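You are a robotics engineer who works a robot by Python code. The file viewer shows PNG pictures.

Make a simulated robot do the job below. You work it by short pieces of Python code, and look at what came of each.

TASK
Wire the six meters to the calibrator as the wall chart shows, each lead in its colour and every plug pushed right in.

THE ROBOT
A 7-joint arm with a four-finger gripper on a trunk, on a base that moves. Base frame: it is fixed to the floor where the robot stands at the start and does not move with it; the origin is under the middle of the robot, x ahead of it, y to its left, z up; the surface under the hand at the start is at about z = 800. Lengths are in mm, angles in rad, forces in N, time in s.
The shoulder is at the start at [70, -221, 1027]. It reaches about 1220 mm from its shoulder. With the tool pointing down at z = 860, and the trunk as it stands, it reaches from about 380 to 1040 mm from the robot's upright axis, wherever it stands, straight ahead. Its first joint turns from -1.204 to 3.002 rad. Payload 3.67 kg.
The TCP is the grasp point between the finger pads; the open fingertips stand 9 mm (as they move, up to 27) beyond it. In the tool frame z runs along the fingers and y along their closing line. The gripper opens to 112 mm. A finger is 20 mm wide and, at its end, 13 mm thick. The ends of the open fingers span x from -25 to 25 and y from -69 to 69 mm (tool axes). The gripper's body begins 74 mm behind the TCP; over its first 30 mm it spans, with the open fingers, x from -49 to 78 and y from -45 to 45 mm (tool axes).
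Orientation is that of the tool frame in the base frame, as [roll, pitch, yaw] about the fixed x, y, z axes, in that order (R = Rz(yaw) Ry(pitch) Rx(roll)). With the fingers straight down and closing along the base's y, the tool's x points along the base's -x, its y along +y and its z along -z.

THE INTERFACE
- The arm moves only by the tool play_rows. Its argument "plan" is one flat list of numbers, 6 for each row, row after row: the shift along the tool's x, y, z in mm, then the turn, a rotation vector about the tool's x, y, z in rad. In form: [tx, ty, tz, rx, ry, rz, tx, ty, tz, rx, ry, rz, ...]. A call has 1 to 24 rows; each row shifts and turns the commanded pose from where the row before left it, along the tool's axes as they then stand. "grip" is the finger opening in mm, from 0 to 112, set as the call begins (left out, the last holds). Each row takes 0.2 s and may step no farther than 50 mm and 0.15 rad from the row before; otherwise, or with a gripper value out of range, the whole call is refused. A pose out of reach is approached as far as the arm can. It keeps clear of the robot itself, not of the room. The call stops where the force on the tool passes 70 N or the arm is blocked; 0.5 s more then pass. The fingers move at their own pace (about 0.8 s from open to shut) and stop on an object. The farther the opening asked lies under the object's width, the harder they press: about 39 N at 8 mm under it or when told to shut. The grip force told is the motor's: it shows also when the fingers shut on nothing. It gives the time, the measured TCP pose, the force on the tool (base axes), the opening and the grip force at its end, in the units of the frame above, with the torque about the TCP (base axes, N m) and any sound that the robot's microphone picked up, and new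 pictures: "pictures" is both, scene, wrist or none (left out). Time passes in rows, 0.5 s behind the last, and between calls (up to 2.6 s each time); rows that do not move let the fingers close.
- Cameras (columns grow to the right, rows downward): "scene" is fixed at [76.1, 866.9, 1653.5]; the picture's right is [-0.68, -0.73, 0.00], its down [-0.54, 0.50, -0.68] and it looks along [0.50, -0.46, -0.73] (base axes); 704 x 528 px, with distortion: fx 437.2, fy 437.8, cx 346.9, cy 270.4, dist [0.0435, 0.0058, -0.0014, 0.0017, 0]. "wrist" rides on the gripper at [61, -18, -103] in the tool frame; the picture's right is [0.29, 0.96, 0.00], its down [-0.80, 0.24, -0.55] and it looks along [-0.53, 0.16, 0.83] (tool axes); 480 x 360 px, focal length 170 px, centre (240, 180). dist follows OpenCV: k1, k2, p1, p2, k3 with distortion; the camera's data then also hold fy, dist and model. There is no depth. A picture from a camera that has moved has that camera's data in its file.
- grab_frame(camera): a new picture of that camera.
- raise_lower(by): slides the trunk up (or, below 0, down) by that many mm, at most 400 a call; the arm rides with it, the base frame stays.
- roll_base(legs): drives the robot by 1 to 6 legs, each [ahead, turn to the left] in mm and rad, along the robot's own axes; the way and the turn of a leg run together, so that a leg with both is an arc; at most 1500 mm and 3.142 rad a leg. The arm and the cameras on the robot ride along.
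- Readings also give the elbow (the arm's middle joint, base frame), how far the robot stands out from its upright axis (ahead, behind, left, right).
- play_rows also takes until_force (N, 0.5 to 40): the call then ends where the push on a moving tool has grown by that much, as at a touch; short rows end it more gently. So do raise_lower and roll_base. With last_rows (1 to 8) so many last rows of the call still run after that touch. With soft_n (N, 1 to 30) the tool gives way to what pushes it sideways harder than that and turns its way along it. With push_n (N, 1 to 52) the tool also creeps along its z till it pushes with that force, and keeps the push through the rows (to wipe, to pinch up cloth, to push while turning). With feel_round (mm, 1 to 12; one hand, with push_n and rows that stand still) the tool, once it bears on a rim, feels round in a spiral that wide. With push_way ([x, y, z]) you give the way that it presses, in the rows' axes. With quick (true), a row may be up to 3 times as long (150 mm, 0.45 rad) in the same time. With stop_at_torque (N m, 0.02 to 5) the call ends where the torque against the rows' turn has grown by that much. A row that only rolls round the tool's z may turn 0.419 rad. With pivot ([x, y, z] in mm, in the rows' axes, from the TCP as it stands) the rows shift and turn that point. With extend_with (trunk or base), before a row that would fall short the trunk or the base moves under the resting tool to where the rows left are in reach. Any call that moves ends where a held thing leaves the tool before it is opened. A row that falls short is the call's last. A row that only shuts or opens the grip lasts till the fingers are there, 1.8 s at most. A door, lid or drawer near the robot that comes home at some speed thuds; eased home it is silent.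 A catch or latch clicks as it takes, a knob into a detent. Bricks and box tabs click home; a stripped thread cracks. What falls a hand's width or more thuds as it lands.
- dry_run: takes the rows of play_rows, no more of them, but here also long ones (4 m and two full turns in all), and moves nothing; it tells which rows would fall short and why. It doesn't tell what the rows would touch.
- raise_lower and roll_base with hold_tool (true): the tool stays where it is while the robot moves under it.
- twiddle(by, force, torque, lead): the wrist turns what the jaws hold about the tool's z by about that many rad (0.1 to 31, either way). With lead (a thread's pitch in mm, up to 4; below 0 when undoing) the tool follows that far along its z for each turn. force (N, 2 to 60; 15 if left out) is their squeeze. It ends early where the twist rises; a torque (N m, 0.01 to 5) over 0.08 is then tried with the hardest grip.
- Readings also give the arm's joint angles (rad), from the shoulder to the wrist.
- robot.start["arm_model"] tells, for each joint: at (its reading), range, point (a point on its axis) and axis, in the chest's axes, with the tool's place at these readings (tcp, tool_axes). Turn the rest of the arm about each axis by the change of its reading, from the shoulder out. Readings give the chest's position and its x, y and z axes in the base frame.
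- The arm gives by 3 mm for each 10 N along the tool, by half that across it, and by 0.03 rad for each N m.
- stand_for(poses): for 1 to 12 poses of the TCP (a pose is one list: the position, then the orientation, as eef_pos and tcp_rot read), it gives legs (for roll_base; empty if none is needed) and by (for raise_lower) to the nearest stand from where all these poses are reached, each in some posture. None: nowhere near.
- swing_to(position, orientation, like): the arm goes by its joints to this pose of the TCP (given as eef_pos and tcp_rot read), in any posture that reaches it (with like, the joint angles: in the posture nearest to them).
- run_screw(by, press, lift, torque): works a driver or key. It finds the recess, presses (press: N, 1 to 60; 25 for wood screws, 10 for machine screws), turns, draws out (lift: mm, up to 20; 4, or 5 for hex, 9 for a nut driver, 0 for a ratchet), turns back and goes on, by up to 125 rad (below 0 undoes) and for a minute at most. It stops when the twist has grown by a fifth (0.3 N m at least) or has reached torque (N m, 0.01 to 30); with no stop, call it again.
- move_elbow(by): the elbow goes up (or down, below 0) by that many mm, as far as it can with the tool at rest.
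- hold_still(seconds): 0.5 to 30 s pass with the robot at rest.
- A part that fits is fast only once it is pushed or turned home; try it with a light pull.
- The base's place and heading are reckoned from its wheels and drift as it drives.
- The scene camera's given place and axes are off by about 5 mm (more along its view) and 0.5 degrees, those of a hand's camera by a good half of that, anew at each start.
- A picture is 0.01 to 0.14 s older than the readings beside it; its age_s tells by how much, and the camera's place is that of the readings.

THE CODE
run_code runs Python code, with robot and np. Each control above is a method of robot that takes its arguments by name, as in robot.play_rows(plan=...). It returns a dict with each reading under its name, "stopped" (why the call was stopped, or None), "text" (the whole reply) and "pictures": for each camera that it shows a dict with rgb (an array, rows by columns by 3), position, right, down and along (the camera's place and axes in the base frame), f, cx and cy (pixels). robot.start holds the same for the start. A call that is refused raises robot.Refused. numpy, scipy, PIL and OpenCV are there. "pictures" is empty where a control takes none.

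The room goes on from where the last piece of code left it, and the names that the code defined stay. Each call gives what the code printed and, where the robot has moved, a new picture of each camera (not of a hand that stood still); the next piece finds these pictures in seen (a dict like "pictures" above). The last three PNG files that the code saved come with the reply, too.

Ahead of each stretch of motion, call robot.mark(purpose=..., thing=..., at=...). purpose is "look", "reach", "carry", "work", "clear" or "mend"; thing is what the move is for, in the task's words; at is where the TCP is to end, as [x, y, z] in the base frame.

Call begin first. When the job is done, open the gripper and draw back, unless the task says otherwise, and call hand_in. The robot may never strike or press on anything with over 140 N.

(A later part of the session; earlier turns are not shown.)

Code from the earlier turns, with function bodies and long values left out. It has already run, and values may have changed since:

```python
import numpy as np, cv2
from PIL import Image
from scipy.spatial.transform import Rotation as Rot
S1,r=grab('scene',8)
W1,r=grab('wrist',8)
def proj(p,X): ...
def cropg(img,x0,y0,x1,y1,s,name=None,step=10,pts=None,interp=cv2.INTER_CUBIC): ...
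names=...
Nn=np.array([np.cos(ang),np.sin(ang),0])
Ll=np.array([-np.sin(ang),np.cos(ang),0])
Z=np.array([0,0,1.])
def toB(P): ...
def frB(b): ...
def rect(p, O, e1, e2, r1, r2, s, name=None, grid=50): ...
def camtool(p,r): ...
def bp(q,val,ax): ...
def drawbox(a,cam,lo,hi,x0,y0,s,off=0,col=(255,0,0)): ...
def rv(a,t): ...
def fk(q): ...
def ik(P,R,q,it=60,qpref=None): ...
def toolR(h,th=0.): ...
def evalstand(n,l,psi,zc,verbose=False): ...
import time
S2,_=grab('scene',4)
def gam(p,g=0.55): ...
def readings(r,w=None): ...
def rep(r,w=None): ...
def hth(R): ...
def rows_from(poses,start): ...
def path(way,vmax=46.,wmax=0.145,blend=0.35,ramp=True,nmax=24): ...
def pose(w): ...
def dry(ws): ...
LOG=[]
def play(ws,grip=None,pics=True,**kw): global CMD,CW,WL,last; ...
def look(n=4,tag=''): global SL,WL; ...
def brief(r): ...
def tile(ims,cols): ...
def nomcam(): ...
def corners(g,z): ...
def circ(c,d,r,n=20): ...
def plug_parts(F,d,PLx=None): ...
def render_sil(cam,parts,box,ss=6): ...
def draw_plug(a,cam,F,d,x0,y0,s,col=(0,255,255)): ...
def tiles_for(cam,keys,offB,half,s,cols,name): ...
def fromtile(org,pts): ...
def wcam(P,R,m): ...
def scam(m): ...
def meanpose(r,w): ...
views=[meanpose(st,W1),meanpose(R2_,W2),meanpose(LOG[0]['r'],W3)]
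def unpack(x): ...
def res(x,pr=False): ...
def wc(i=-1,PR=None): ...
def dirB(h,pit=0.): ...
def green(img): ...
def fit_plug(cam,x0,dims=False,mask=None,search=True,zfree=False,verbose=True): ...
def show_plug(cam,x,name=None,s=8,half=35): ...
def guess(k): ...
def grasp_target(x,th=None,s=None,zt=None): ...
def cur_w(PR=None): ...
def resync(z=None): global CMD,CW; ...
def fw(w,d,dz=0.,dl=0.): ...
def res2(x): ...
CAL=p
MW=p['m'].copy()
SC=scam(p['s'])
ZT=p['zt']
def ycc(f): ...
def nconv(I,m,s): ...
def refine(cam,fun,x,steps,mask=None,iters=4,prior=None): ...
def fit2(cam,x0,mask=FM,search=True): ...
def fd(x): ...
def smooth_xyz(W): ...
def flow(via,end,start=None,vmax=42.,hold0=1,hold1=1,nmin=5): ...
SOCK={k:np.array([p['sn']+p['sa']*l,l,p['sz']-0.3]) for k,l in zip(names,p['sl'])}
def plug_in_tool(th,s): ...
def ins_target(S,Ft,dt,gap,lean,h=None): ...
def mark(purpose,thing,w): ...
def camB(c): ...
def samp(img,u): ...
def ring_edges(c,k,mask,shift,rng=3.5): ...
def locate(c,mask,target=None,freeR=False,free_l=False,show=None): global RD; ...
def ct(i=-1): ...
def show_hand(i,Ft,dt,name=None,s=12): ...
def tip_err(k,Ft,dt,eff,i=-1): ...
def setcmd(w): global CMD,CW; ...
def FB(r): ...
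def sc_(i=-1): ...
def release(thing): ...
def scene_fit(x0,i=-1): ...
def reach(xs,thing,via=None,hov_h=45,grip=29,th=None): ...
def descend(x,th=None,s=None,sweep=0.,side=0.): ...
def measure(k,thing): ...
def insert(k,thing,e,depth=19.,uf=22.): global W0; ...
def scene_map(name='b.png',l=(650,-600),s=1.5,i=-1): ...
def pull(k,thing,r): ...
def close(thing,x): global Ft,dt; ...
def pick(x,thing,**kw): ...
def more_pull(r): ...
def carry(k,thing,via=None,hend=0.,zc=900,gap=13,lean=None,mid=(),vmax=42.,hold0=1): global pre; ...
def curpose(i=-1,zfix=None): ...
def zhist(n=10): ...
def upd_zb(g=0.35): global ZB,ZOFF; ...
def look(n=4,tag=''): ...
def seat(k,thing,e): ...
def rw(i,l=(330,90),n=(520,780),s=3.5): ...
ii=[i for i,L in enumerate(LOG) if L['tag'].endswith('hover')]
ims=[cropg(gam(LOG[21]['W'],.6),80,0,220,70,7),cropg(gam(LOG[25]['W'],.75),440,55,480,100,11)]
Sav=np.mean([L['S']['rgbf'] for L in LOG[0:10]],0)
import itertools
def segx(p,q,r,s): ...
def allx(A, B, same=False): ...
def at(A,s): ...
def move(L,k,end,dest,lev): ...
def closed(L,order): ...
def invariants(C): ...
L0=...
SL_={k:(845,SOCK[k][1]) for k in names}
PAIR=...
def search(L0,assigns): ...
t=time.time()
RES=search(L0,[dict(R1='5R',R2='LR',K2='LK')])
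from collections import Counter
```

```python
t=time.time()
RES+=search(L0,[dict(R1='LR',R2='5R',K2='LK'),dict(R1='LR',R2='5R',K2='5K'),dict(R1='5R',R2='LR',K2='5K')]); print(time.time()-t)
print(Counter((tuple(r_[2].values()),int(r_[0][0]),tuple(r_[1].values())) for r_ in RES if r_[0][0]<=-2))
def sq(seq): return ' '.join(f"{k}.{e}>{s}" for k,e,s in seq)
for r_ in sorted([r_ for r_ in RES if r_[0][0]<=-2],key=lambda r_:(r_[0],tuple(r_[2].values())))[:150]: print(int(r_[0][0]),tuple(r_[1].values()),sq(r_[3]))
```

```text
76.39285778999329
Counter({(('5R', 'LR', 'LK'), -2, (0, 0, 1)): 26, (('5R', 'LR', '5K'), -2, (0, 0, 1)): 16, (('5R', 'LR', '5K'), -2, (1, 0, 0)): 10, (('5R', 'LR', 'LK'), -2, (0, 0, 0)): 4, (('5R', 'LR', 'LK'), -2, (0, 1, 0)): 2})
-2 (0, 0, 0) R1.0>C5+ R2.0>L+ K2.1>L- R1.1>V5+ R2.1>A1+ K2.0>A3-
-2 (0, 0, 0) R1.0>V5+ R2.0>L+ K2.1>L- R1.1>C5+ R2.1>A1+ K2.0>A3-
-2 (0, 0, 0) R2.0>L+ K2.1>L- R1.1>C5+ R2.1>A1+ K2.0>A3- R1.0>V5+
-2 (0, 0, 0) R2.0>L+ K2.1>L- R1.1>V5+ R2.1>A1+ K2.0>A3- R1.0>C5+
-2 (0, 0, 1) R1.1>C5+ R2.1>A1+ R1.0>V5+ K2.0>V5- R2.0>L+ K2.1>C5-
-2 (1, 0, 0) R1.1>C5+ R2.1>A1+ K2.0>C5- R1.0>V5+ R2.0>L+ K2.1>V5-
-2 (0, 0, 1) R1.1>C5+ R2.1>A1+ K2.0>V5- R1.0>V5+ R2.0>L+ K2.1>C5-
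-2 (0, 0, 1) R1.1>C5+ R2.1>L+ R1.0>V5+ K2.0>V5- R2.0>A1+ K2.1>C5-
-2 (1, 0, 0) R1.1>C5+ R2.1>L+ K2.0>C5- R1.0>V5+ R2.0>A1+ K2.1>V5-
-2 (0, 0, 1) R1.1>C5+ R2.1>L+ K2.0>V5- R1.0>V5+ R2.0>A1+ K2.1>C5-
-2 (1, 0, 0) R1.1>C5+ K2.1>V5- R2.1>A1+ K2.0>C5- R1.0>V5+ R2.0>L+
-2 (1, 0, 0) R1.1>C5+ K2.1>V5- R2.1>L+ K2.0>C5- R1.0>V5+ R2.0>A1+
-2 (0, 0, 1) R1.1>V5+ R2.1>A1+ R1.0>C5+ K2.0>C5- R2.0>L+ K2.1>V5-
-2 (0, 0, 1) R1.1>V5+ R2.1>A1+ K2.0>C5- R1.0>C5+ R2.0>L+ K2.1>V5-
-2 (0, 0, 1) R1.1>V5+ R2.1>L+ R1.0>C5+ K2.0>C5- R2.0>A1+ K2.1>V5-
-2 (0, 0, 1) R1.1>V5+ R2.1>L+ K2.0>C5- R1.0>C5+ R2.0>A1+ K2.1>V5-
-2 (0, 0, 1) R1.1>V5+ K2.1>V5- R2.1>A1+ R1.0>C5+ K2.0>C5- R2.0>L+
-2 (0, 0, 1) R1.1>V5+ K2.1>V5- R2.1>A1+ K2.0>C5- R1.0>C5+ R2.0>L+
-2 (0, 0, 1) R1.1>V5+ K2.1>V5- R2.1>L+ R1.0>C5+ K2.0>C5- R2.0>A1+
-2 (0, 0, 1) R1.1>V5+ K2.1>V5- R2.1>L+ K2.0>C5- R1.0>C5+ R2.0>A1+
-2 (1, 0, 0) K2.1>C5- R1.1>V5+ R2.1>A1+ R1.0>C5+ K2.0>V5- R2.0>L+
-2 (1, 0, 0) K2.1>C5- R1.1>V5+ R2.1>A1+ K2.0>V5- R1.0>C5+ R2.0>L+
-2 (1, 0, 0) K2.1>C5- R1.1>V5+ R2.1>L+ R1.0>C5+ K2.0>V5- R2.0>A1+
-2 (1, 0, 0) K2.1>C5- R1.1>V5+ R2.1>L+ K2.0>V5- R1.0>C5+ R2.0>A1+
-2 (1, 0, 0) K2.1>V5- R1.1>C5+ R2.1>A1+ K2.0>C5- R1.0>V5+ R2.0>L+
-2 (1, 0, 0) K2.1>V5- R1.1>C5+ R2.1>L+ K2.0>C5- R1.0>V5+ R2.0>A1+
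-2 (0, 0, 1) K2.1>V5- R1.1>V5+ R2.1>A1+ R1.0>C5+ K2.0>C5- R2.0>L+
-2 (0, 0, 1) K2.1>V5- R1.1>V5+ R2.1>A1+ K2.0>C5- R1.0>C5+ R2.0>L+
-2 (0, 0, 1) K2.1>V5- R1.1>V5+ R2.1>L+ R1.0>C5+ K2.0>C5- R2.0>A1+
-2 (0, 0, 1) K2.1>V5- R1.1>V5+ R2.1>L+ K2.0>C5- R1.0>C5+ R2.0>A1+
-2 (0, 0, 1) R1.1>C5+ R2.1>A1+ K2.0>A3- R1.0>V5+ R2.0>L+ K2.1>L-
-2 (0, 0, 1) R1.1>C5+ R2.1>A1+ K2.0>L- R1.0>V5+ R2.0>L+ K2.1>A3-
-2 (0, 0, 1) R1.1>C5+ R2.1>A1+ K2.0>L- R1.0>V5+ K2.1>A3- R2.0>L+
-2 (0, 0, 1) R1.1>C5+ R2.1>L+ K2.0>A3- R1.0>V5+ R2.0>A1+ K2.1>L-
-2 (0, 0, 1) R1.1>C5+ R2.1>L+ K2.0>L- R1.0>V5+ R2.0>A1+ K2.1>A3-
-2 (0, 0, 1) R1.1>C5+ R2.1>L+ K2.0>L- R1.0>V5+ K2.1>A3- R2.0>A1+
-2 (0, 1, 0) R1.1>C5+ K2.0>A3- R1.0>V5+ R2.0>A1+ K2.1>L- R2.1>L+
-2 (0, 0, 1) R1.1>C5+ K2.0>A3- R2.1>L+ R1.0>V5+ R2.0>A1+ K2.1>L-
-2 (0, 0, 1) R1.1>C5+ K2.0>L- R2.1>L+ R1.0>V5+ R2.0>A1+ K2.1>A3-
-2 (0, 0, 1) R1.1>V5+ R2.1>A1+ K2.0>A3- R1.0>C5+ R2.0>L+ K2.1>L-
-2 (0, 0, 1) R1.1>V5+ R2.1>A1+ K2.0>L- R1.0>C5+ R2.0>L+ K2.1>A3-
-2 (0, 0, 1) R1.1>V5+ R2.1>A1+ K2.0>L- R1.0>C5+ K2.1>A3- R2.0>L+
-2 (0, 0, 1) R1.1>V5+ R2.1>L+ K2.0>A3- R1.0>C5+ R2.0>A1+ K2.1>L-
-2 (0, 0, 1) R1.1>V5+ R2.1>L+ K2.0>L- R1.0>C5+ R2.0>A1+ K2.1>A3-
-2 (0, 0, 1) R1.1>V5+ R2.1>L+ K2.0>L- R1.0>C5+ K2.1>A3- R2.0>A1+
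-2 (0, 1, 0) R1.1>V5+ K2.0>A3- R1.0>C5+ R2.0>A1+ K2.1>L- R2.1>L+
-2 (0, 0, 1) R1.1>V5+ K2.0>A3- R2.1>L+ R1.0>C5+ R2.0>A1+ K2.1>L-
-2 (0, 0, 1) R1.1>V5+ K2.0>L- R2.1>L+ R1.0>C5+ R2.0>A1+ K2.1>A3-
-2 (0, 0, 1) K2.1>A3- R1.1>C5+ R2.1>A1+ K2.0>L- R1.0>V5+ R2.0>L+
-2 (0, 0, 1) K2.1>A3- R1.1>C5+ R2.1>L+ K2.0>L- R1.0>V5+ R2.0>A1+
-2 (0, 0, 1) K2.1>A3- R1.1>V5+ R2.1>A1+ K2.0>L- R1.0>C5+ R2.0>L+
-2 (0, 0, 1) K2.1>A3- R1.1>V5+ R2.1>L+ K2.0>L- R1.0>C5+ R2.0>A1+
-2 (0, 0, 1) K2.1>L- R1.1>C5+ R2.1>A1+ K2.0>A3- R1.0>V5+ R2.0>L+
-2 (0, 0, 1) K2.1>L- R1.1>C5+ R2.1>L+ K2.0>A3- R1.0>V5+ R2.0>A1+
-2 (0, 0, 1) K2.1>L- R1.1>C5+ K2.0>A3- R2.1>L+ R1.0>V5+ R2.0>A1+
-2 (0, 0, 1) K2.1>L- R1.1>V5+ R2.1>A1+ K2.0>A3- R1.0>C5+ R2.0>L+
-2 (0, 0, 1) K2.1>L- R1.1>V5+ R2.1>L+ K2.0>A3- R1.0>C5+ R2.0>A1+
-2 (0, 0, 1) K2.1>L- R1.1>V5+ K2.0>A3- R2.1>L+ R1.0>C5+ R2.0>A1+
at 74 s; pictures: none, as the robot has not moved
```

```python
def plen(A): return np.linalg.norm(np.diff(A[:,:2],axis=0),axis=1).sum()
print({k:round(plen(v)) for k,v in L0.items()})
def ncross(L): return sum(len(allx(L[a],L[b])) for a,b in itertools.combinations(L,2))
def replay(L,seq):
    out=[]
    for i,(k,e,so) in enumerate(seq):
        L,P=move(L,k,e,SL_[so],10+i); out.append((ncross(L),P.round().astype(int).tolist()))
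    return L,out
for sub,asgs in((('R2','K2'),[dict(R2='LR',K2='LK'),dict(R2='5R',K2='5K'),dict(R2='5R',K2='LK'),dict(R2='LR',K2='5K')]),(('R1','K2'),[dict(R1='LR',K2='LK'),dict(R1='LR',K2='5K')]),(('R1','R2'),[dict(R1='5R',R2='LR'),dict(R1='LR',R2='5R')])):
    Ls={k:L0[k] for k in sub}; rs=search(Ls,asgs)
    for asg in asgs:
        rr=sorted([r_ for r_ in rs if r_[2]==asg],key=lambda r_:(r_[0],sum(x[0] for x in replay(Ls,r_[3])[1])))
        print(asg)
        for r_ in rr[:4]: print('  ',int(r_[0][0]),r_[0][1],sq(r_[3]),replay(Ls,r_[3])[1])
```

```text
{'R1': 557, 'R2': 557, 'K2': 537}
{'R2': 'LR', 'K2': 'LK'}
   -2 0 K2.0>A3- R2.0>A1+ K2.1>L- R2.1>L+ [(4, [650, 203]), (3, [650, 203]), (2, [653, 203]), (3, [650, 203])]
   -1 0 R2.0>L+ K2.1>L- R2.1>A1+ K2.0>A3- [(4, [596, 212]), (3, [754, 174]), (4, [646, 198]), (5, [647, 204])]
   -1 0 R2.1>L+ K2.0>L- R2.0>A1+ K2.1>A3- [(6, [613, 157]), (7, [650, 203]), (6, [650, 203]), (5, [662, 157])]
   -1 0 K2.1>A3- R2.1>A1+ K2.0>L- R2.0>L+ [(6, [567, 171]), (9, [613, 157]), (10, [646, 204]), (11, [570, 171])]
{'R2': '5R', 'K2': '5K'}
   -2 0 K2.0>C5- R2.0>C5+ K2.1>V5- R2.1>V5+ [(4, [650, 203]), (3, [650, 203]), (2, [714, 149]), (3, [648, 201])]
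   -1 0 R2.0>V5+ K2.1>V5- R2.1>C5+ K2.0>C5- [(4, [596, 212]), (3, [620, 159]), (4, [618, 164]), (5, [650, 203])]
   -1 0 R2.1>V5+ K2.0>V5- R2.0>C5+ K2.1>C5- [(4, [613, 157]), (5, [650, 203]), (4, [650, 203]), (3, [665, 156])]
   -1 0 K2.1>C5- R2.1>C5+ K2.0>V5- R2.0>V5+ [(6, [567, 171]), (7, [608, 151]), (8, [650, 203]), (9, [569, 170])]
{'R2': '5R', 'K2': 'LK'}
   -1 2 R2.0>C5+ R2.1>V5+ K2.0>A3- K2.1>L- [(4, [596, 212]), (4, [613, 157]), (4, [650, 203]), (4, [710, 148])]
   -1 2 R2.0>C5+ R2.1>V5+ K2.0>L- K2.1>A3- [(4, [596, 212]), (4, [613, 157]), (4, [650, 203]), (4, [710, 148])]
   -1 2 R2.0>C5+ R2.1>V5+ K2.1>A3- K2.0>L- [(4, [596, 212]), (4, [613, 157]), (4, [710, 148]), (4, [650, 203])]
   -1 2 R2.0>C5+ R2.1>V5+ K2.1>L- K2.0>A3- [(4, [596, 212]), (4, [613, 157]), (4, [710, 148]), (4, [650, 203])]
{'R2': 'LR', 'K2': '5K'}
   -1 1 R2.0>A1+ K2.1>C5- R2.1>L+ K2.0>V5- [(4, [596, 212]), (3, [653, 203]), (2, [671, 283]), (2, [596, 212])]
   -1 1 R2.0>A1+ K2.1>V5- R2.1>L+ K2.0>C5- [(4, [596, 212]), (3, [653, 203]), (2, [671, 283]), (2, [596, 212])]
   -1 1 K2.0>C5- R2.0>L+ K2.1>V5- R2.1>A1+ [(4, [650, 203]), (3, [650, 203]), (2, [714, 149]), (2, [648, 201])]
   -1 1 K2.0>V5- R2.0>L+ K2.1>C5- R2.1>A1+ [(4, [650, 203]), (3, [650, 203]), (2, [665, 156]), (2, [648, 201])]
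{'R1': 'LR', 'K2': 'LK'}
   -2 0 R1.0>L+ K2.1>A3- R1.1>A1+ K2.0>L- [(4, [609, 158]), (3, [652, 157]), (1, [843, 154]), (1, [734, 188])]
   -2 0 K2.1>A3- R1.1>L+ R1.0>A1+ K2.0>L- [(4, [662, 157]), (3, [663, 157]), (3, [662, 157]), (5, [685, 198])]
   -2 0 R1.0>A1+ K2.1>A3- R1.1>L+ K2.0>L- [(4, [609, 158]), (4, [609, 160]), (3, [611, 160]), (5, [643, 204])]
   -2 0 R1.0>L+ R1.1>A1+ K2.1>A3- K2.0>L- [(4, [609, 158]), (4, [607, 161]), (3, [652, 157]), (5, [640, 205])]
{'R1': 'LR', 'K2': '5K'}
   -1 1 K2.1>V5- R1.0>L+ K2.0>C5- R1.1>A1+ [(4, [662, 157]), (2, [704, 55]), (4, [575, 215]), (4, [578, 214])]
   -1 1 R1.0>A1+ K2.0>V5- R1.1>L+ K2.1>C5- [(4, [609, 158]), (4, [575, 215]), (4, [607, 161]), (4, [600, 162])]
   -1 1 R1.0>A1+ K2.0>V5- K2.1>C5- R1.1>L+ [(4, [609, 158]), (4, [575, 215]), (4, [600, 162]), (4, [607, 161])]
   -1 1 R1.0>L+ K2.0>V5- R1.1>A1+ K2.1>C5- [(4, [609, 158]), (4, [575, 215]), (4, [607, 161]), (4, [600, 162])]
{'R1': '5R', 'R2': 'LR'}
   -2 0 R1.1>C5+ R2.1>A1+ R1.0>V5+ R2.0>L+ [(2, [637, 185]), (1, [612, 237]), (0, [843, 77]), (0, [843, 453])]
   -2 0 R1.1>C5+ R2.1>L+ R1.0>V5+ R2.0>A1+ [(2, [637, 185]), (1, [612, 237]), (0, [843, 77]), (0, [843, 155])]
   -2 0 R1.1>V5+ R2.1>A1+ R1.0>C5+ R2.0>L+ [(2, [637, 185]), (1, [612, 237]), (0, [844, -282]), (0, [843, 453])]
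   -2 0 R1.1>V5+ R2.1>L+ R1.0>C5+ R2.0>A1+ [(2, [637, 185]), (1, [612, 237]), (0, [844, -282]), (0, [843, 155])]
{'R1': 'LR', 'R2': '5R'}
   -1 1 R1.1>L+ R2.1>C5+ R1.0>A1+ R2.0>V5+ [(2, [637, 185]), (2, [612, 237]), (2, [699, 175]), (2, [698, 178])]
   -1 1 R1.1>L+ R1.0>A1+ R2.1>C5+ R2.0>V5+ [(2, [637, 185]), (2, [634, 188]), (2, [687, 254]), (4, [689, 258])]
   -1 1 R1.1>L+ R1.0>A1+ R2.1>V5+ R2.0>C5+ [(2, [637, 185]), (2, [634, 188]), (2, [687, 254]), (4, [689, 258])]
   -1 1 R1.1>L+ R2.1>V5+ R1.0>A1+ R2.0>C5+ [(2, [637, 185]), (2, [612, 237]), (2, [634, 188]), (4, [633, 190])]
at 74 s; pictures: none, as the robot has not moved
```

```python
cS=dict(SC); cS['rgbf']=(S1['rgbf']*2+S2['rgbf'])/3*0+S1['rgbf']; cS['rgb']=gam(S1,.75)
a=rect(cS,Z*(ZT+3),Ll,Nn,(130,-420),(490,880),3,None)
c1=wcam(views[0][0]+CAL['v'][0][:3],Rot.from_rotvec(CAL['v'][0][3:]).as_matrix()@views[0][1],MW); c1['rgb']=gam(W1,.75); c1['rgbf']=W1['rgbf']
b=rect(c1,Z*(ZT+3),Ll,Nn,(130,-420),(490,880),3,None)
def footprint(img,x,l0,n1,s,col=(255,0,255),grip=29,th=None):
    g=grasp_target(x,th=th); Pg,Rg=pose(g)
    for sy in(-1,1):
        for xa,xb in((-25,-5),(5,25)):
            Q=toB(np.array([[xa,sy*6,27],[xb,sy*6,27],[xb,sy*(grip/2+13),27],[xa,sy*(grip/2+13),27]])@Rg.T+Pg)
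            cv2.polylines(img,[np.round(np.c_[(l0-Q[:,1])*s,(n1-Q[:,0])*s]).astype(np.int32)],True,col,1)
PX={}
for k in('K3a','K3b','K4a','K4b','R3a','R3b','R4a','R4b','K1a','K1b'):
    PX[k]=fit2(c1,guess(k),mask=None,search=False); footprint(b,PX[k],130,880,3)
Image.fromarray(a).save('a.png'); Image.fromarray(b).save('b.png')
```

```text
plug [717.82 -21.63  81.95] 0.062
plug [633.46 -26.54 106.36] 0.054
plug [ 584.72 -343.48 -115.41] 0.067
plug [ 550.02 -325.52 -117.26] 0.058
plug [ 543.16 -126.43  184.77] 0.066
plug [ 547.56 -164.64  187.64] 0.07
plug [ 769.01 -260.73   78.64] 0.075
plug [ 731.19 -249.24   84.12] 0.115
plug [766.58  74.7  -96.03] 0.084
plug [728.24  81.29 -93.04] 0.146
at 74 s; pictures: a.png, b.png
```

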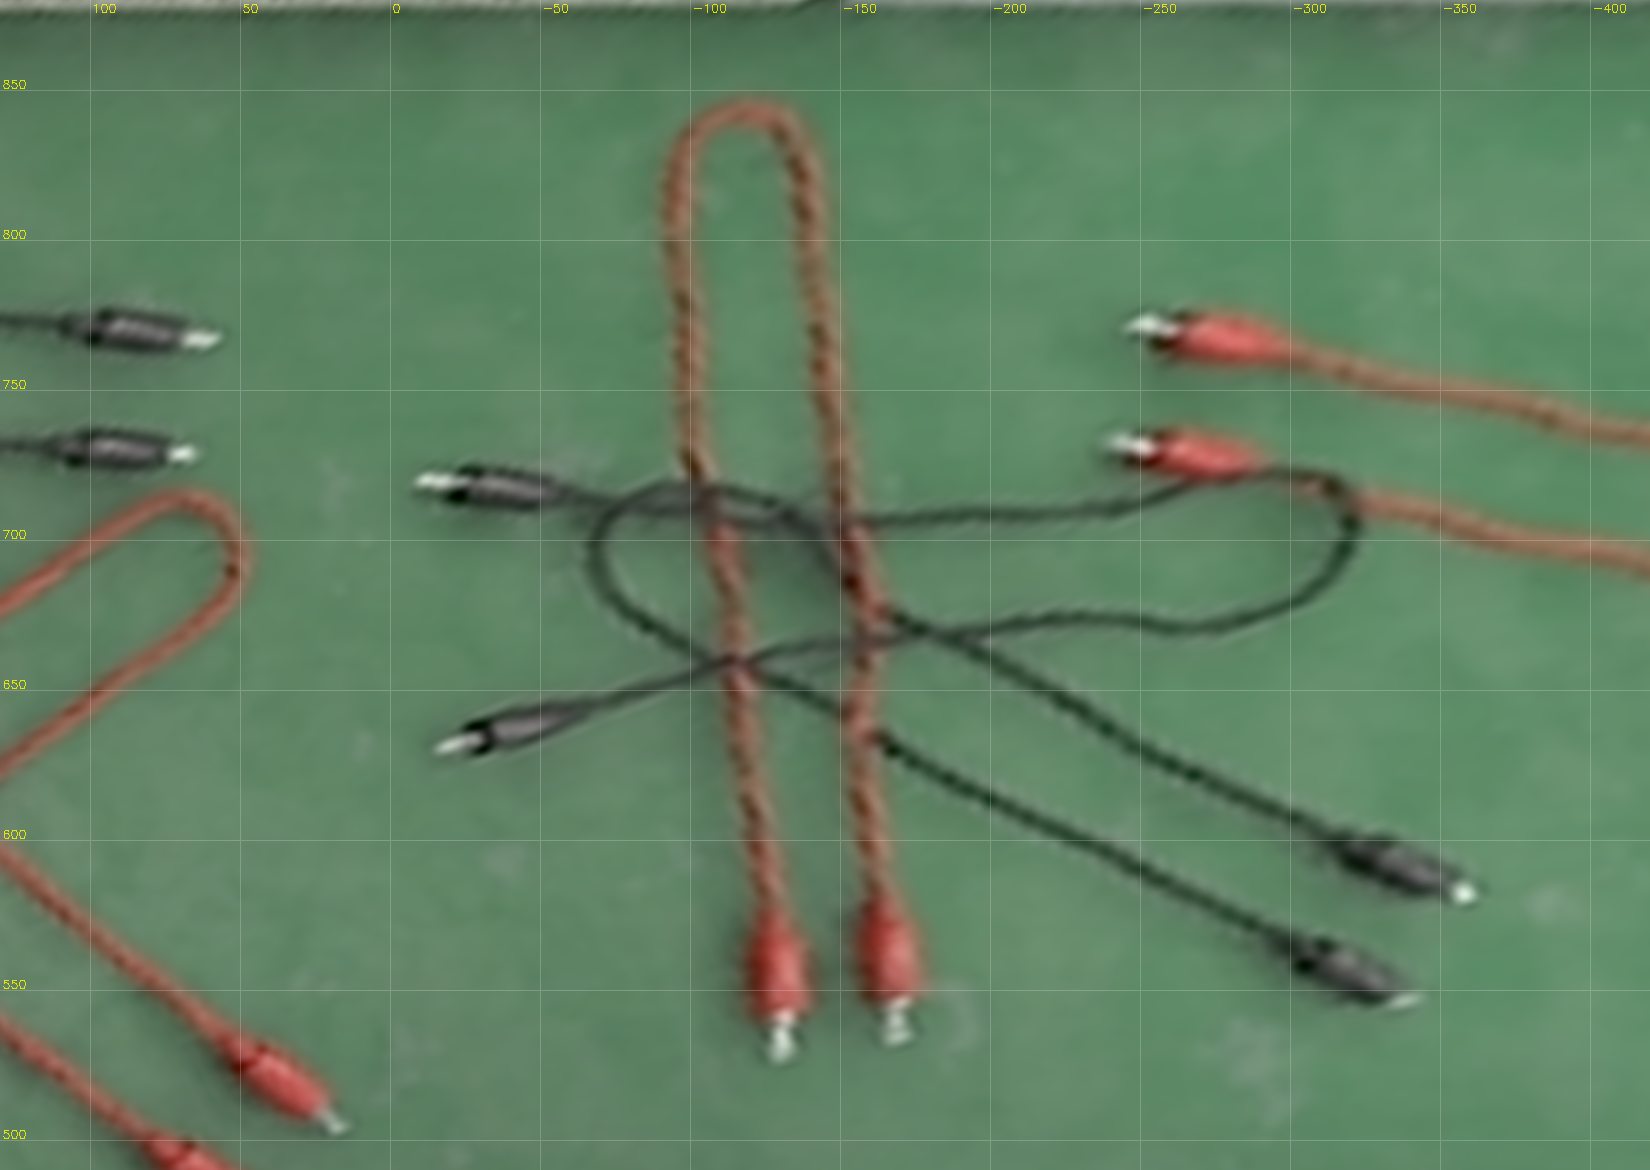

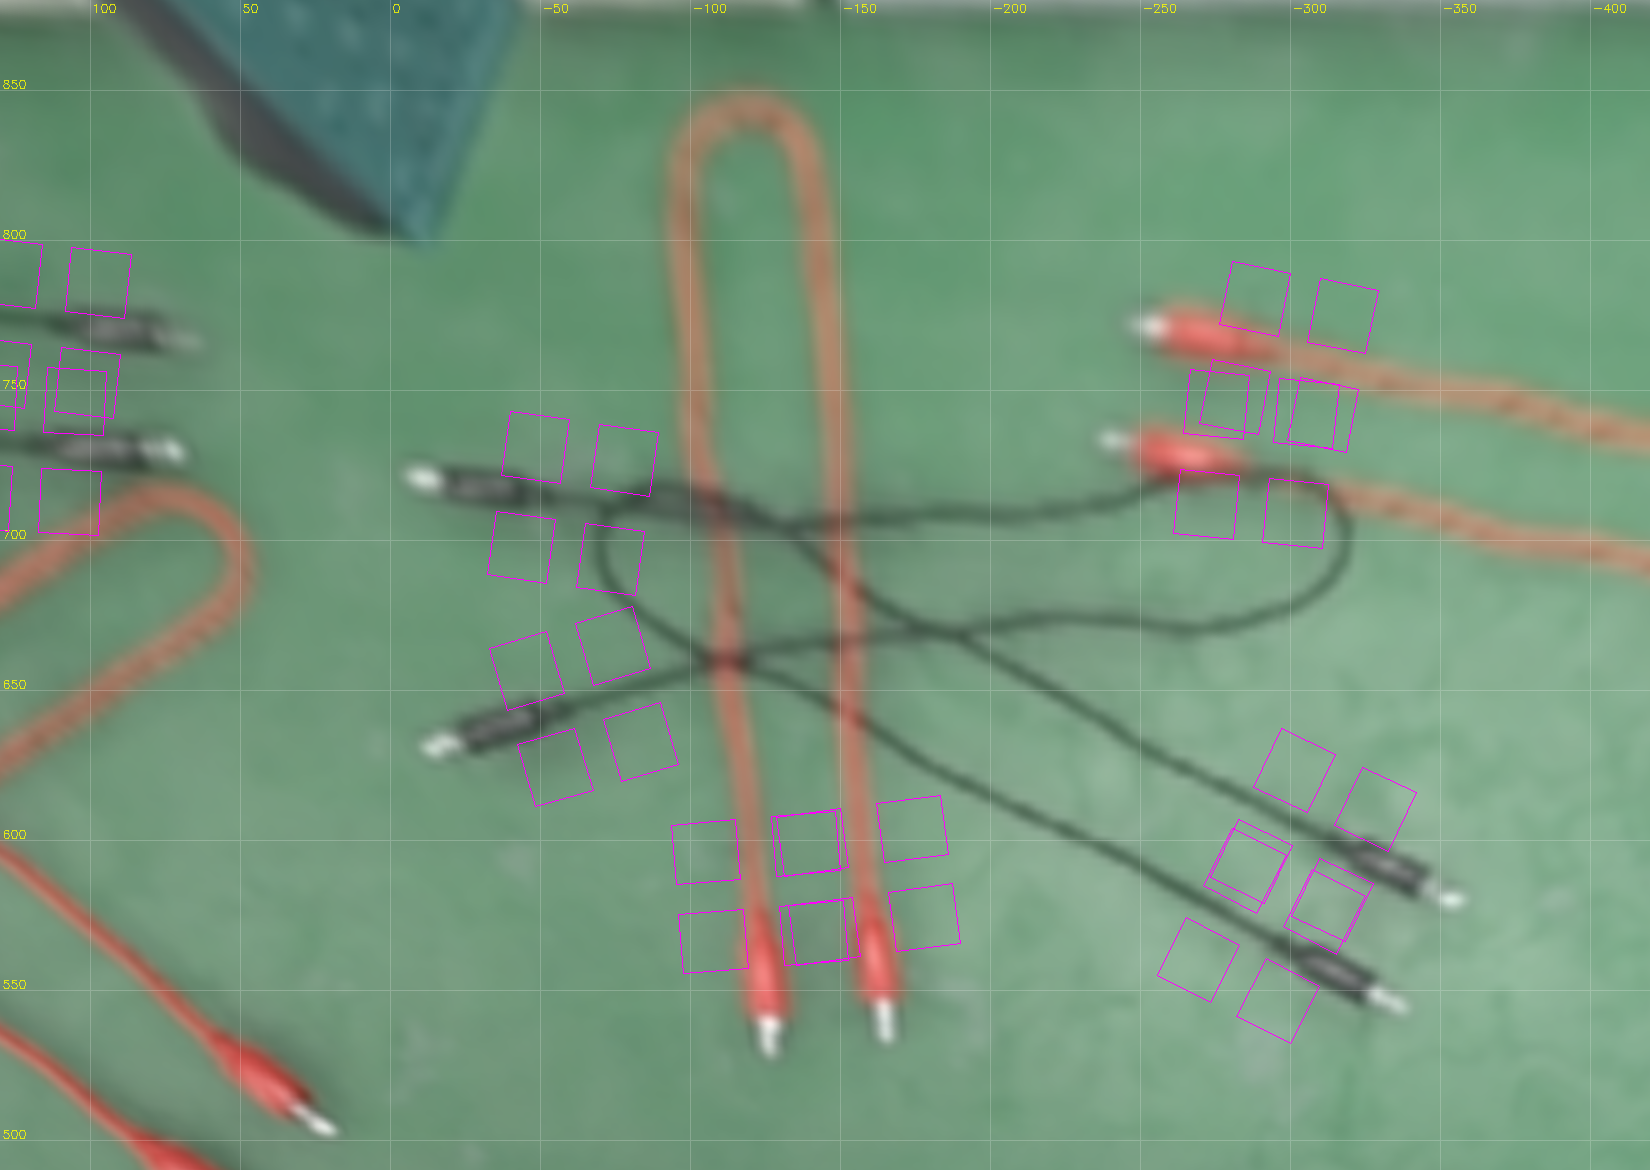

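```python
XP=np.array([(660,-112),(640,-154),(668,-155),(670,-185),(686,-152),(706,-148),(706,-132),(710,-105),(710,-76),(720,-300)],float)
for w in([650,-50,925,60,5.5],[648,-55,920,75,5.5],[646,-62,915,90,5.5],[655,-35,930,45,5.5]):
    c=wcam(*pose(np.array(w)),MW); print(w,proj(c,frB(np.c_[XP,np.full(len(XP),804.)])).round().astype(int).tolist())
end=np.array([650,-50,925,60,5.5]); ws=flow([[765,290,935]],end,hold1=0); print(len(ws),dry(ws))
T="black lead for 30 V, first plug"
mark("reach",T,grasp_target(PX['K3b'])); r=play(ws,grip=29); brief(r); look(6,'right pile')
c=wc(); c['rgb']=gam(WL,.6); rect(c,Z*(ZT+4),Ll,Nn,(-50,-230),(620,740),8,'a.png',grid=0)
cropg(gam(WL,.6),120,0,330,130,7,'b.png');
```

```text
[650, -50, 925, 60, 5.5] [[219, 63], [226, 0], [196, 9], [178, -41], [179, 20], [162, 32], [170, 53], [178, 83], [189, 109], [-47, -408]]
[648, -55, 920, 75, 5.5] [[232, 64], [254, 7], [222, 4], [218, -53], [202, 8], [180, 14], [183, 37], [184, 71], [189, 100], [46, -628]]
[646, -62, 915, 90, 5.5] [[243, 71], [278, 25], [248, 11], [258, -43], [227, 8], [203, 5], [200, 29], [193, 62], [190, 93], [234, -727]]
[655, -35, 930, 45, 5.5] [[203, 54], [192, -12], [168, 8], [140, -35], [156, 25], [145, 42], [157, 59], [171, 86], [188, 109], [-87, -252]]
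13 every row is in reach
{'clock': 77.3, 'wrist_force': [-0.9, -0.5, 0.1], 'moment': [0.0, 0.04, -0.02], 'finger_gap': 29.2, 'gripper_force': 0.0, 'joint angles': [2.962, 0.368, -0.164, 2.264, -0.473, -0.607, -0.393], 'stopped': None} B [649.2 -50.6 926.9]
["joints allow a turn about the tool's z of: [2.967, -2.618]"]
at 77 s; pictures: scene, wrist, a.png, b.png
```

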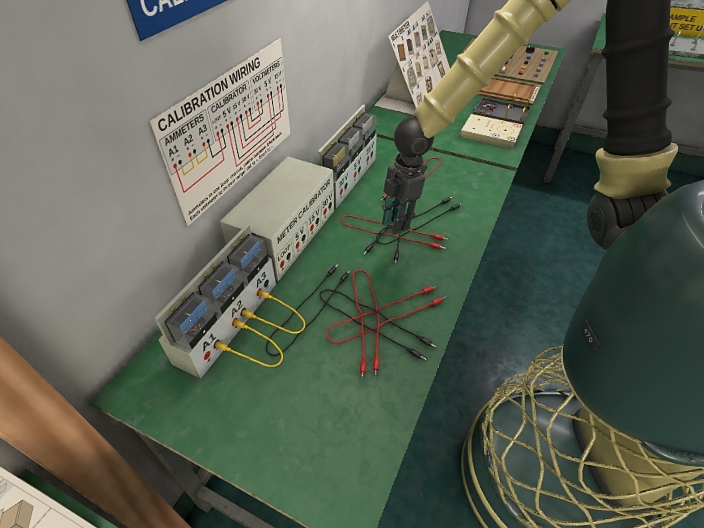

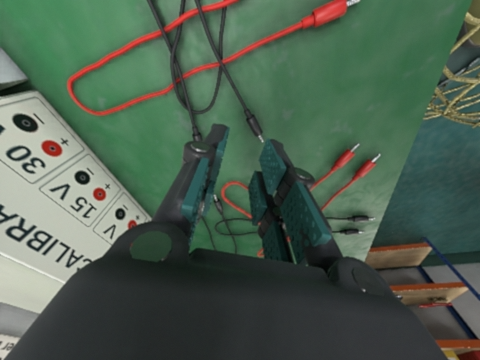

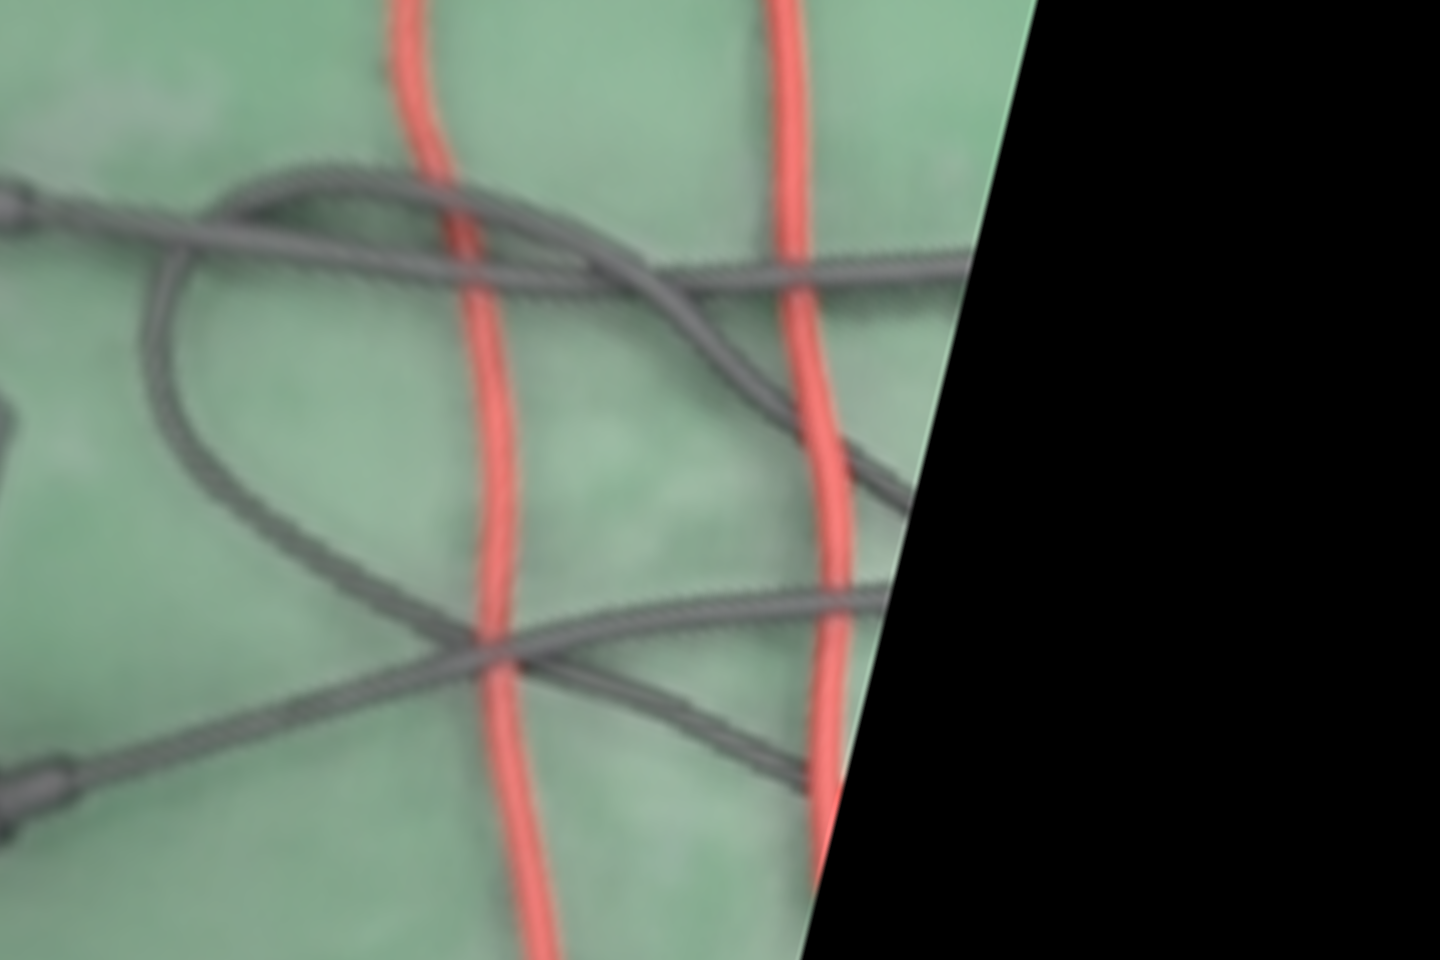

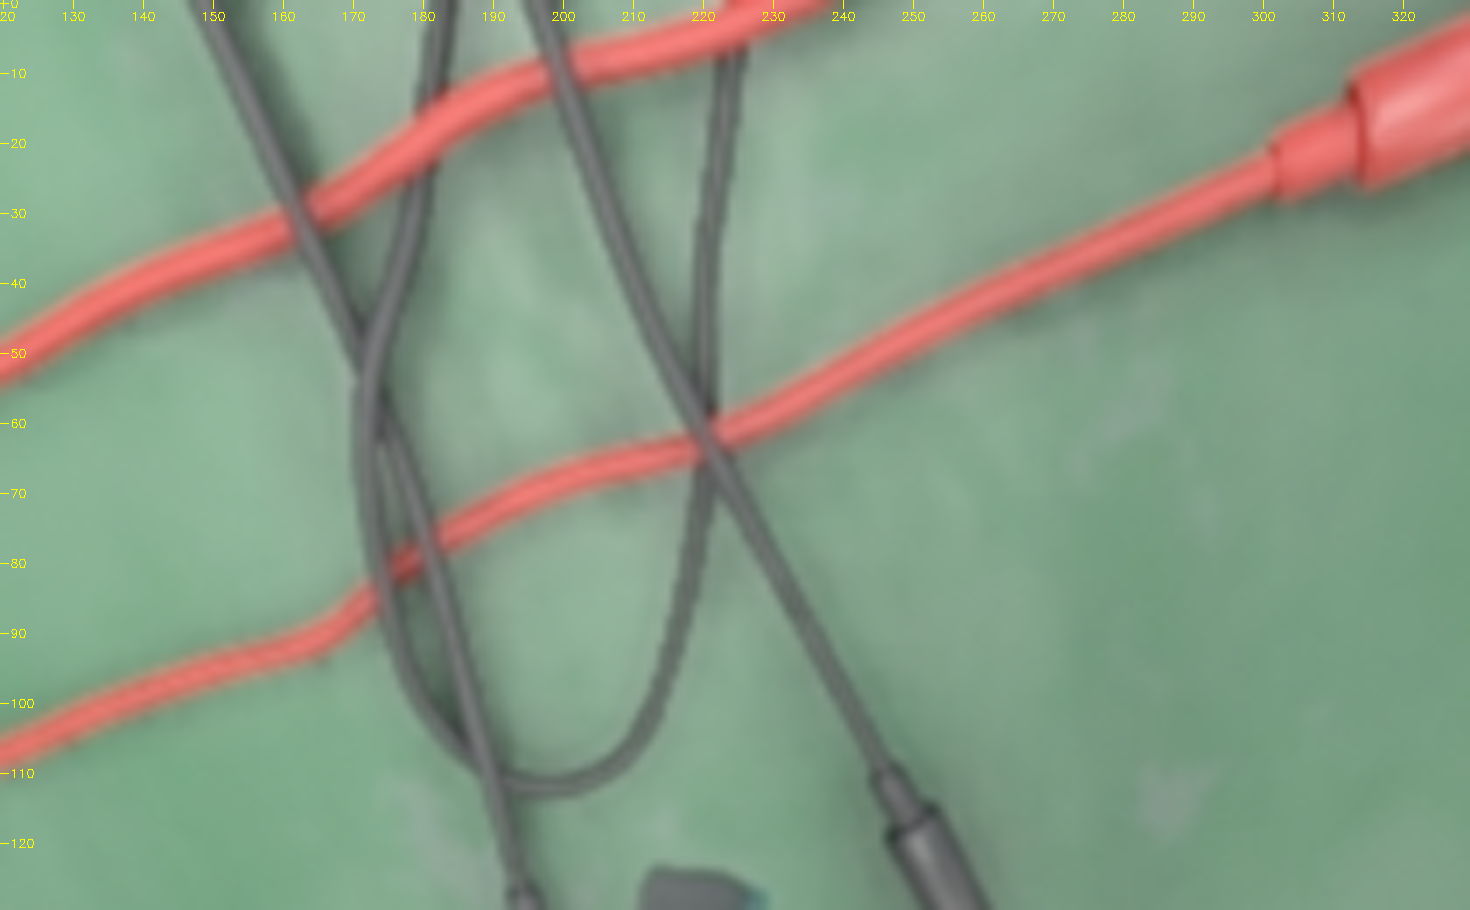

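```python
M0={'K3':np.array([(714,-55,2),(711,-73,2),(706,-109,2),(705,-120,1),(705,-132,.3),(706,-149,2),(709,-230,1),(720,-275,1),(722,-300,1),(705,-319,1),(680,-305,1),(670,-265,1),(672,-220,1),(668,-185,3),(665,-154,3),(658.5,-112,3),(642,-60,1)],float),
 'K4':np.array([(600,-312,0),(630,-250,0),(668,-185.5,0),(684,-152,0),(705,-130,1.5),(715,-107,2),(718,-90,1),(710,-73,.5),(695,-69,0),(680,-78,0),(661,-108,0),(657,-116,0),(642,-152,0),(615,-200,0),(566,-295,0)],float),
 'R3':np.array([(577,-123,1),(625,-117,1),(659,-112,1),(695,-112,1),(706,-109,0),(716,-106,0),(740,-100,1),(825,-97,1),(843,-110,1),(843,-130,1),(825,-141,1),(706,-149,1),(684,-153,1),(665,-154,1),(642,-153,1),(581,-160,1)],float)}
for a,b in itertools.combinations(M0,2): print(a,b,[(at(M0[a],x[0])[:2].round().tolist(),a if x[2] else b) for x in sorted(allx(M0[a],M0[b]))])
t=time.time()
RM=search(M0,[dict(K3='15K',K4='30K',R3='30R'),dict(K3='30K',K4='15K',R3='30R'),dict(K3='15K',K4='30K',R3='15R'),dict(K3='30K',K4='15K',R3='15R')]); print(time.time()-t)
print(Counter((tuple(r_[2].values()),int(r_[0][0]),tuple(r_[1].values())) for r_ in RM if r_[0][0]<=-2))
good=[(r_,replay(M0,r_[3])[1]) for r_ in RM if r_[0][0]<=-2]
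good.sort(key=lambda g:(g[0][0][0],sum(x[0] for x in g[1])))
for r_,rp in good[:14]: print(int(r_[0][0]),tuple(r_[1].values()),sq(r_[3]),rp)
print()
good.sort(key=lambda g:(sum(x[0] for x in g[1])))
for r_,rp in good[:14]: print(int(r_[0][0]),tuple(r_[1].values()),sq(r_[3]),rp)
```

```text
K3 K4 [([711.0, -75.0], 'K3'), ([668.0, -185.0], 'K3'), ([659.0, -113.0], 'K3')]
K3 R3 [([659.0, -112.0], 'K3')]
K4 R3 [([684.0, -153.0], 'R3'), ([715.0, -106.0], 'K4'), ([641.0, -153.0], 'R3')]
258.84507060050964
Counter({(('30K', '15K', '30R'), -2, (-1, 0, 0)): 836, (('15K', '30K', '15R'), -2, (-1, 0, 0)): 752, (('15K', '30K', '30R'), -2, (0, 0, -1)): 678, (('30K', '15K', '15R'), -2, (0, 0, 0)): 501, (('15K', '30K', '30R'), -2, (0, 0, 0)): 494, (('15K', '30K', '15R'), -2, (0, 0, -1)): 438, (('30K', '15K', '15R'), -3, (0, 0, 0)): 436, (('30K', '15K', '15R'), -2, (0, 0, -1)): 419, (('15K', '30K', '30R'), -3, (0, 0, 0)): 418, (('15K', '30K', '15R'), -3, (0, 0, 0)): 388, (('30K', '15K', '30R'), -2, (0, 0, -1)): 322, (('15K', '30K', '15R'), -2, (0, 0, 0)): 298, (('30K', '15K', '30R'), -2, (0, 0, 0)): 226, (('30K', '15K', '30R'), -3, (0, 0, 0)): 142, (('15K', '30K', '30R'), -2, (0, 1, 0)): 108, (('15K', '30K', '30R'), -2, (0, -1, 0)): 102, (('15K', '30K', '30R'), -2, (-1, 0, 0)): 99, (('15K', '30K', '30R'), -2, (1, 0, 0)): 95, (('30K', '15K', '15R'), -2, (-1, 0, 0)): 94, (('30K', '15K', '15R'), -2, (1, 0, 0)): 88, (('30K', '15K', '15R'), -2, (0, -1, 0)): 76, (('15K', '30K', '15R'), -2, (0, 0, -2)): 70, (('15K', '30K', '15R'), -2, (0, 1, 0)): 68, (('30K', '15K', '15R'), -2, (0, 1, 0)): 66, (('30K', '15K', '30R'), -2, (1, 0, 0)): 61, (('15K', '30K', '15R'), -2, (0, -1, 0)): 58, (('15K', '30K', '15R'), -2, (1, 0, 0)): 46, (('30K', '15K', '30R'), -2, (0, 0, 1)): 39, (('30K', '15K', '30R'), -2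, (0, -1, 0)): 28, (('15K', '30K', '15R'), -2, (0, 0, 1)): 24, (('30K', '15K', '30R'), -2, (0, 0, -2)): 21, (('30K', '15K', '30R'), -2, (0, 1, 0)): 14})
-3 (0, 0, 0) K3.0>C15- R3.1>C30+ K4.1>C30- K4.0>V30- R3.0>V30+ K3.1>V15- [(3, [643, -62]), (1, [716, -106]), (0, [601, -310]), (0, [843, -114]), (1, [843, -81]), (3, [843, -35])]
-3 (0, 0, 0) K3.1>C15- R3.1>C30+ K4.1>C30- K4.0>V30- R3.0>V30+ K3.0>V15- [(3, [714, -57]), (1, [716, -106]), (0, [601, -310]), (0, [843, -114]), (1, [843, -81]), (3, [843, -35])]
-3 (0, 0, 0) K3.0>C15- K3.1>V15- R3.1>C15+ K4.0>C30- K4.1>V30- R3.0>V15+ [(3, [643, -62]), (3, [843, -35]), (1, [716, -106]), (1, [567, -293]), (0, [844, -113]), (1, [843, -4])]
-3 (0, 0, 0) K3.0>C15- K3.1>V15- R3.1>C15+ K4.0>V30- K4.1>C30- R3.0>V15+ [(3, [643, -62]), (3, [843, -35]), (1, [716, -106]), (1, [567, -293]), (0, [844, -219]), (1, [843, -4])]
-3 (0, 0, 0) K3.0>C15- K3.1>V15- R3.1>C15+ K4.1>C30- K4.0>V30- R3.0>V15+ [(3, [643, -62]), (3, [843, -35]), (1, [716, -106]), (1, [601, -310]), (0, [844, -114]), (1, [843, -4])]
-3 (0, 0, 0) K3.0>C15- K3.1>V15- R3.1>C15+ K4.1>V30- K4.0>C30- R3.0>V15+ [(3, [643, -62]), (3, [843, -35]), (1, [716, -106]), (1, [601, -310]), (0, [844, -219]), (1, [843, -4])]
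-3 (0, 0, 0) K3.1>C15- K3.0>V15- R3.1>C15+ K4.0>C30- K4.1>V30- R3.0>V15+ [(3, [714, -57]), (3, [843, -35]), (1, [716, -106]), (1, [567, -293]), (0, [844, -113]), (1, [843, -4])]
-3 (0, 0, 0) K3.1>C15- K3.0>V15- R3.1>C15+ K4.0>V30- K4.1>C30- R3.0>V15+ [(3, [714, -57]), (3, [843, -35]), (1, [716, -106]), (1, [567, -293]), (0, [844, -219]), (1, [843, -4])]
-3 (0, 0, 0) K3.1>C15- K3.0>V15- R3.1>C15+ K4.1>C30- K4.0>V30- R3.0>V15+ [(3, [714, -57]), (3, [843, -35]), (1, [716, -106]), (1, [601, -310]), (0, [844, -114]), (1, [843, -4])]
-3 (0, 0, 0) K3.1>C15- K3.0>V15- R3.1>C15+ K4.1>V30- K4.0>C30- R3.0>V15+ [(3, [714, -57]), (3, [843, -35]), (1, [716, -106]), (1, [601, -310]), (0, [844, -219]), (1, [843, -4])]
-3 (0, 0, 0) K3.0>C15- R3.1>C30+ K4.0>C30- K4.1>V30- R3.0>V30+ K3.1>V15- [(3, [643, -62]), (1, [716, -106]), (0, [567, -293]), (0, [843, -114]), (1, [843, -81]), (5, [843, -35])]
-3 (0, 0, 0) K3.0>C15- R3.1>C30+ K4.0>V30- K4.1>C30- R3.0>V30+ K3.1>V15- [(3, [643, -62]), (1, [716, -106]), (0, [567, -293]), (0, [843, -219]), (1, [843, -81]), (5, [843, -35])]
-3 (0, 0, 0) K3.0>C15- R3.1>C30+ K4.0>V30- R3.0>V30+ K4.1>C30- K3.1>V15- [(3, [643, -62]), (1, [716, -106]), (0, [567, -293]), (0, [843, -81]), (1, [843, -219]), (5, [843, -35])]
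-3 (0, 0, 0) K3.0>C15- R3.1>C30+ K4.1>V30- K4.0>C30- R3.0>V30+ K3.1>V15- [(3, [643, -62]), (1, [716, -106]), (0, [601, -310]), (0, [843, -219]), (1, [843, -81]), (5, [843, -35])]

-3 (0, 0, 0) K3.0>C15- R3.1>C30+ K4.1>C30- K4.0>V30- R3.0>V30+ K3.1>V15- [(3, [643, -62]), (1, [716, -106]), (0, [601, -310]), (0, [843, -114]), (1, [843, -81]), (3, [843, -35])]
-3 (0, 0, 0) K3.1>C15- R3.1>C30+ K4.1>C30- K4.0>V30- R3.0>V30+ K3.0>V15- [(3, [714, -57]), (1, [716, -106]), (0, [601, -310]), (0, [843, -114]), (1, [843, -81]), (3, [843, -35])]
-2 (1, 0, 0) K3.0>C15- R3.1>C30+ K4.1>C30- K4.0>V30- K3.1>V15- R3.0>V30+ [(3, [643, -62]), (1, [716, -106]), (0, [601, -310]), (0, [843, -114]), (1, [843, -35]), (3, [840, -82])]
-2 (-1, 0, 0) K3.1>C15- R3.1>C30+ K4.1>C30- K4.0>V30- K3.0>V15- R3.0>V30+ [(3, [714, -57]), (1, [716, -106]), (0, [601, -310]), (0, [843, -114]), (1, [843, -35]), (3, [840, -82])]
-3 (0, 0, 0) K3.0>C15- K3.1>V15- R3.1>C15+ K4.0>C30- K4.1>V30- R3.0>V15+ [(3, [643, -62]), (3, [843, -35]), (1, [716, -106]), (1, [567, -293]), (0, [844, -113]), (1, [843, -4])]
-3 (0, 0, 0) K3.0>C15- K3.1>V15- R3.1>C15+ K4.0>V30- K4.1>C30- R3.0>V15+ [(3, [643, -62]), (3, [843, -35]), (1, [716, -106]), (1, [567, -293]), (0, [844, -219]), (1, [843, -4])]
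-3 (0, 0, 0) K3.0>C15- K3.1>V15- R3.1>C15+ K4.1>C30- K4.0>V30- R3.0>V15+ [(3, [643, -62]), (3, [843, -35]), (1, [716, -106]), (1, [601, -310]), (0, [844, -114]), (1, [843, -4])]
-3 (0, 0, 0) K3.0>C15- K3.1>V15- R3.1>C15+ K4.1>V30- K4.0>C30- R3.0>V15+ [(3, [643, -62]), (3, [843, -35]), (1, [716, -106]), (1, [601, -310]), (0, [844, -219]), (1, [843, -4])]
-3 (0, 0, 0) K3.1>C15- K3.0>V15- R3.1>C15+ K4.0>C30- K4.1>V30- R3.0>V15+ [(3, [714, -57]), (3, [843, -35]), (1, [716, -106]), (1, [567, -293]), (0, [844, -113]), (1, [843, -4])]
-3 (0, 0, 0) K3.1>C15- K3.0>V15- R3.1>C15+ K4.0>V30- K4.1>C30- R3.0>V15+ [(3, [714, -57]), (3, [843, -35]), (1, [716, -106]), (1, [567, -293]), (0, [844, -219]), (1, [843, -4])]
-3 (0, 0, 0) K3.1>C15- K3.0>V15- R3.1>C15+ K4.1>C30- K4.0>V30- R3.0>V15+ [(3, [714, -57]), (3, [843, -35]), (1, [716, -106]), (1, [601, -310]), (0, [844, -114]), (1, [843, -4])]
-3 (0, 0, 0) K3.1>C15- K3.0>V15- R3.1>C15+ K4.1>V30- K4.0>C30- R3.0>V15+ [(3, [714, -57]), (3, [843, -35]), (1, [716, -106]), (1, [601, -310]), (0, [844, -219]), (1, [843, -4])]
-3 (0, 0, 0) K3.0>C15- R3.1>C30+ K4.0>C30- K4.1>V30- R3.0>V30+ K3.1>V15- [(3, [643, -62]), (1, [716, -106]), (0, [567, -293]), (0, [843, -114]), (1, [843, -81]), (5, [843, -35])]
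-3 (0, 0, 0) K3.0>C15- R3.1>C30+ K4.0>V30- K4.1>C30- R3.0>V30+ K3.1>V15- [(3, [643, -62]), (1, [716, -106]), (0, [567, -293]), (0, [843, -219]), (1, [843, -81]), (5, [843, -35])]
at 77 s; pictures: none, as the robot has not moved
```

```python
T="black lead for 5 V, first plug"
xp=reach(PX['K3a'],T,via=[[690,-54,915]])
```

```text
{'clock': 78.9, 'wrist_force': [0.8, -0.7, 0.4], 'moment': [0.02, -0.01, 0.01], 'finger_gap': 29.2, 'gripper_force': 0.1, 'joint angles': [2.826, 0.539, -0.129, 2.129, -0.639, -0.653, -0.716], 'stopped': None} B [715.  -64.  874.9]
["joints allow a turn about the tool's z of: [4.189, -2.793]"]
plug [717.87 -20.57  81.75] 0.052
corr [ -2.7   2.  -46.6  -0.4   0. ]
at 79 s; pictures: scene, wrist, a.png
```

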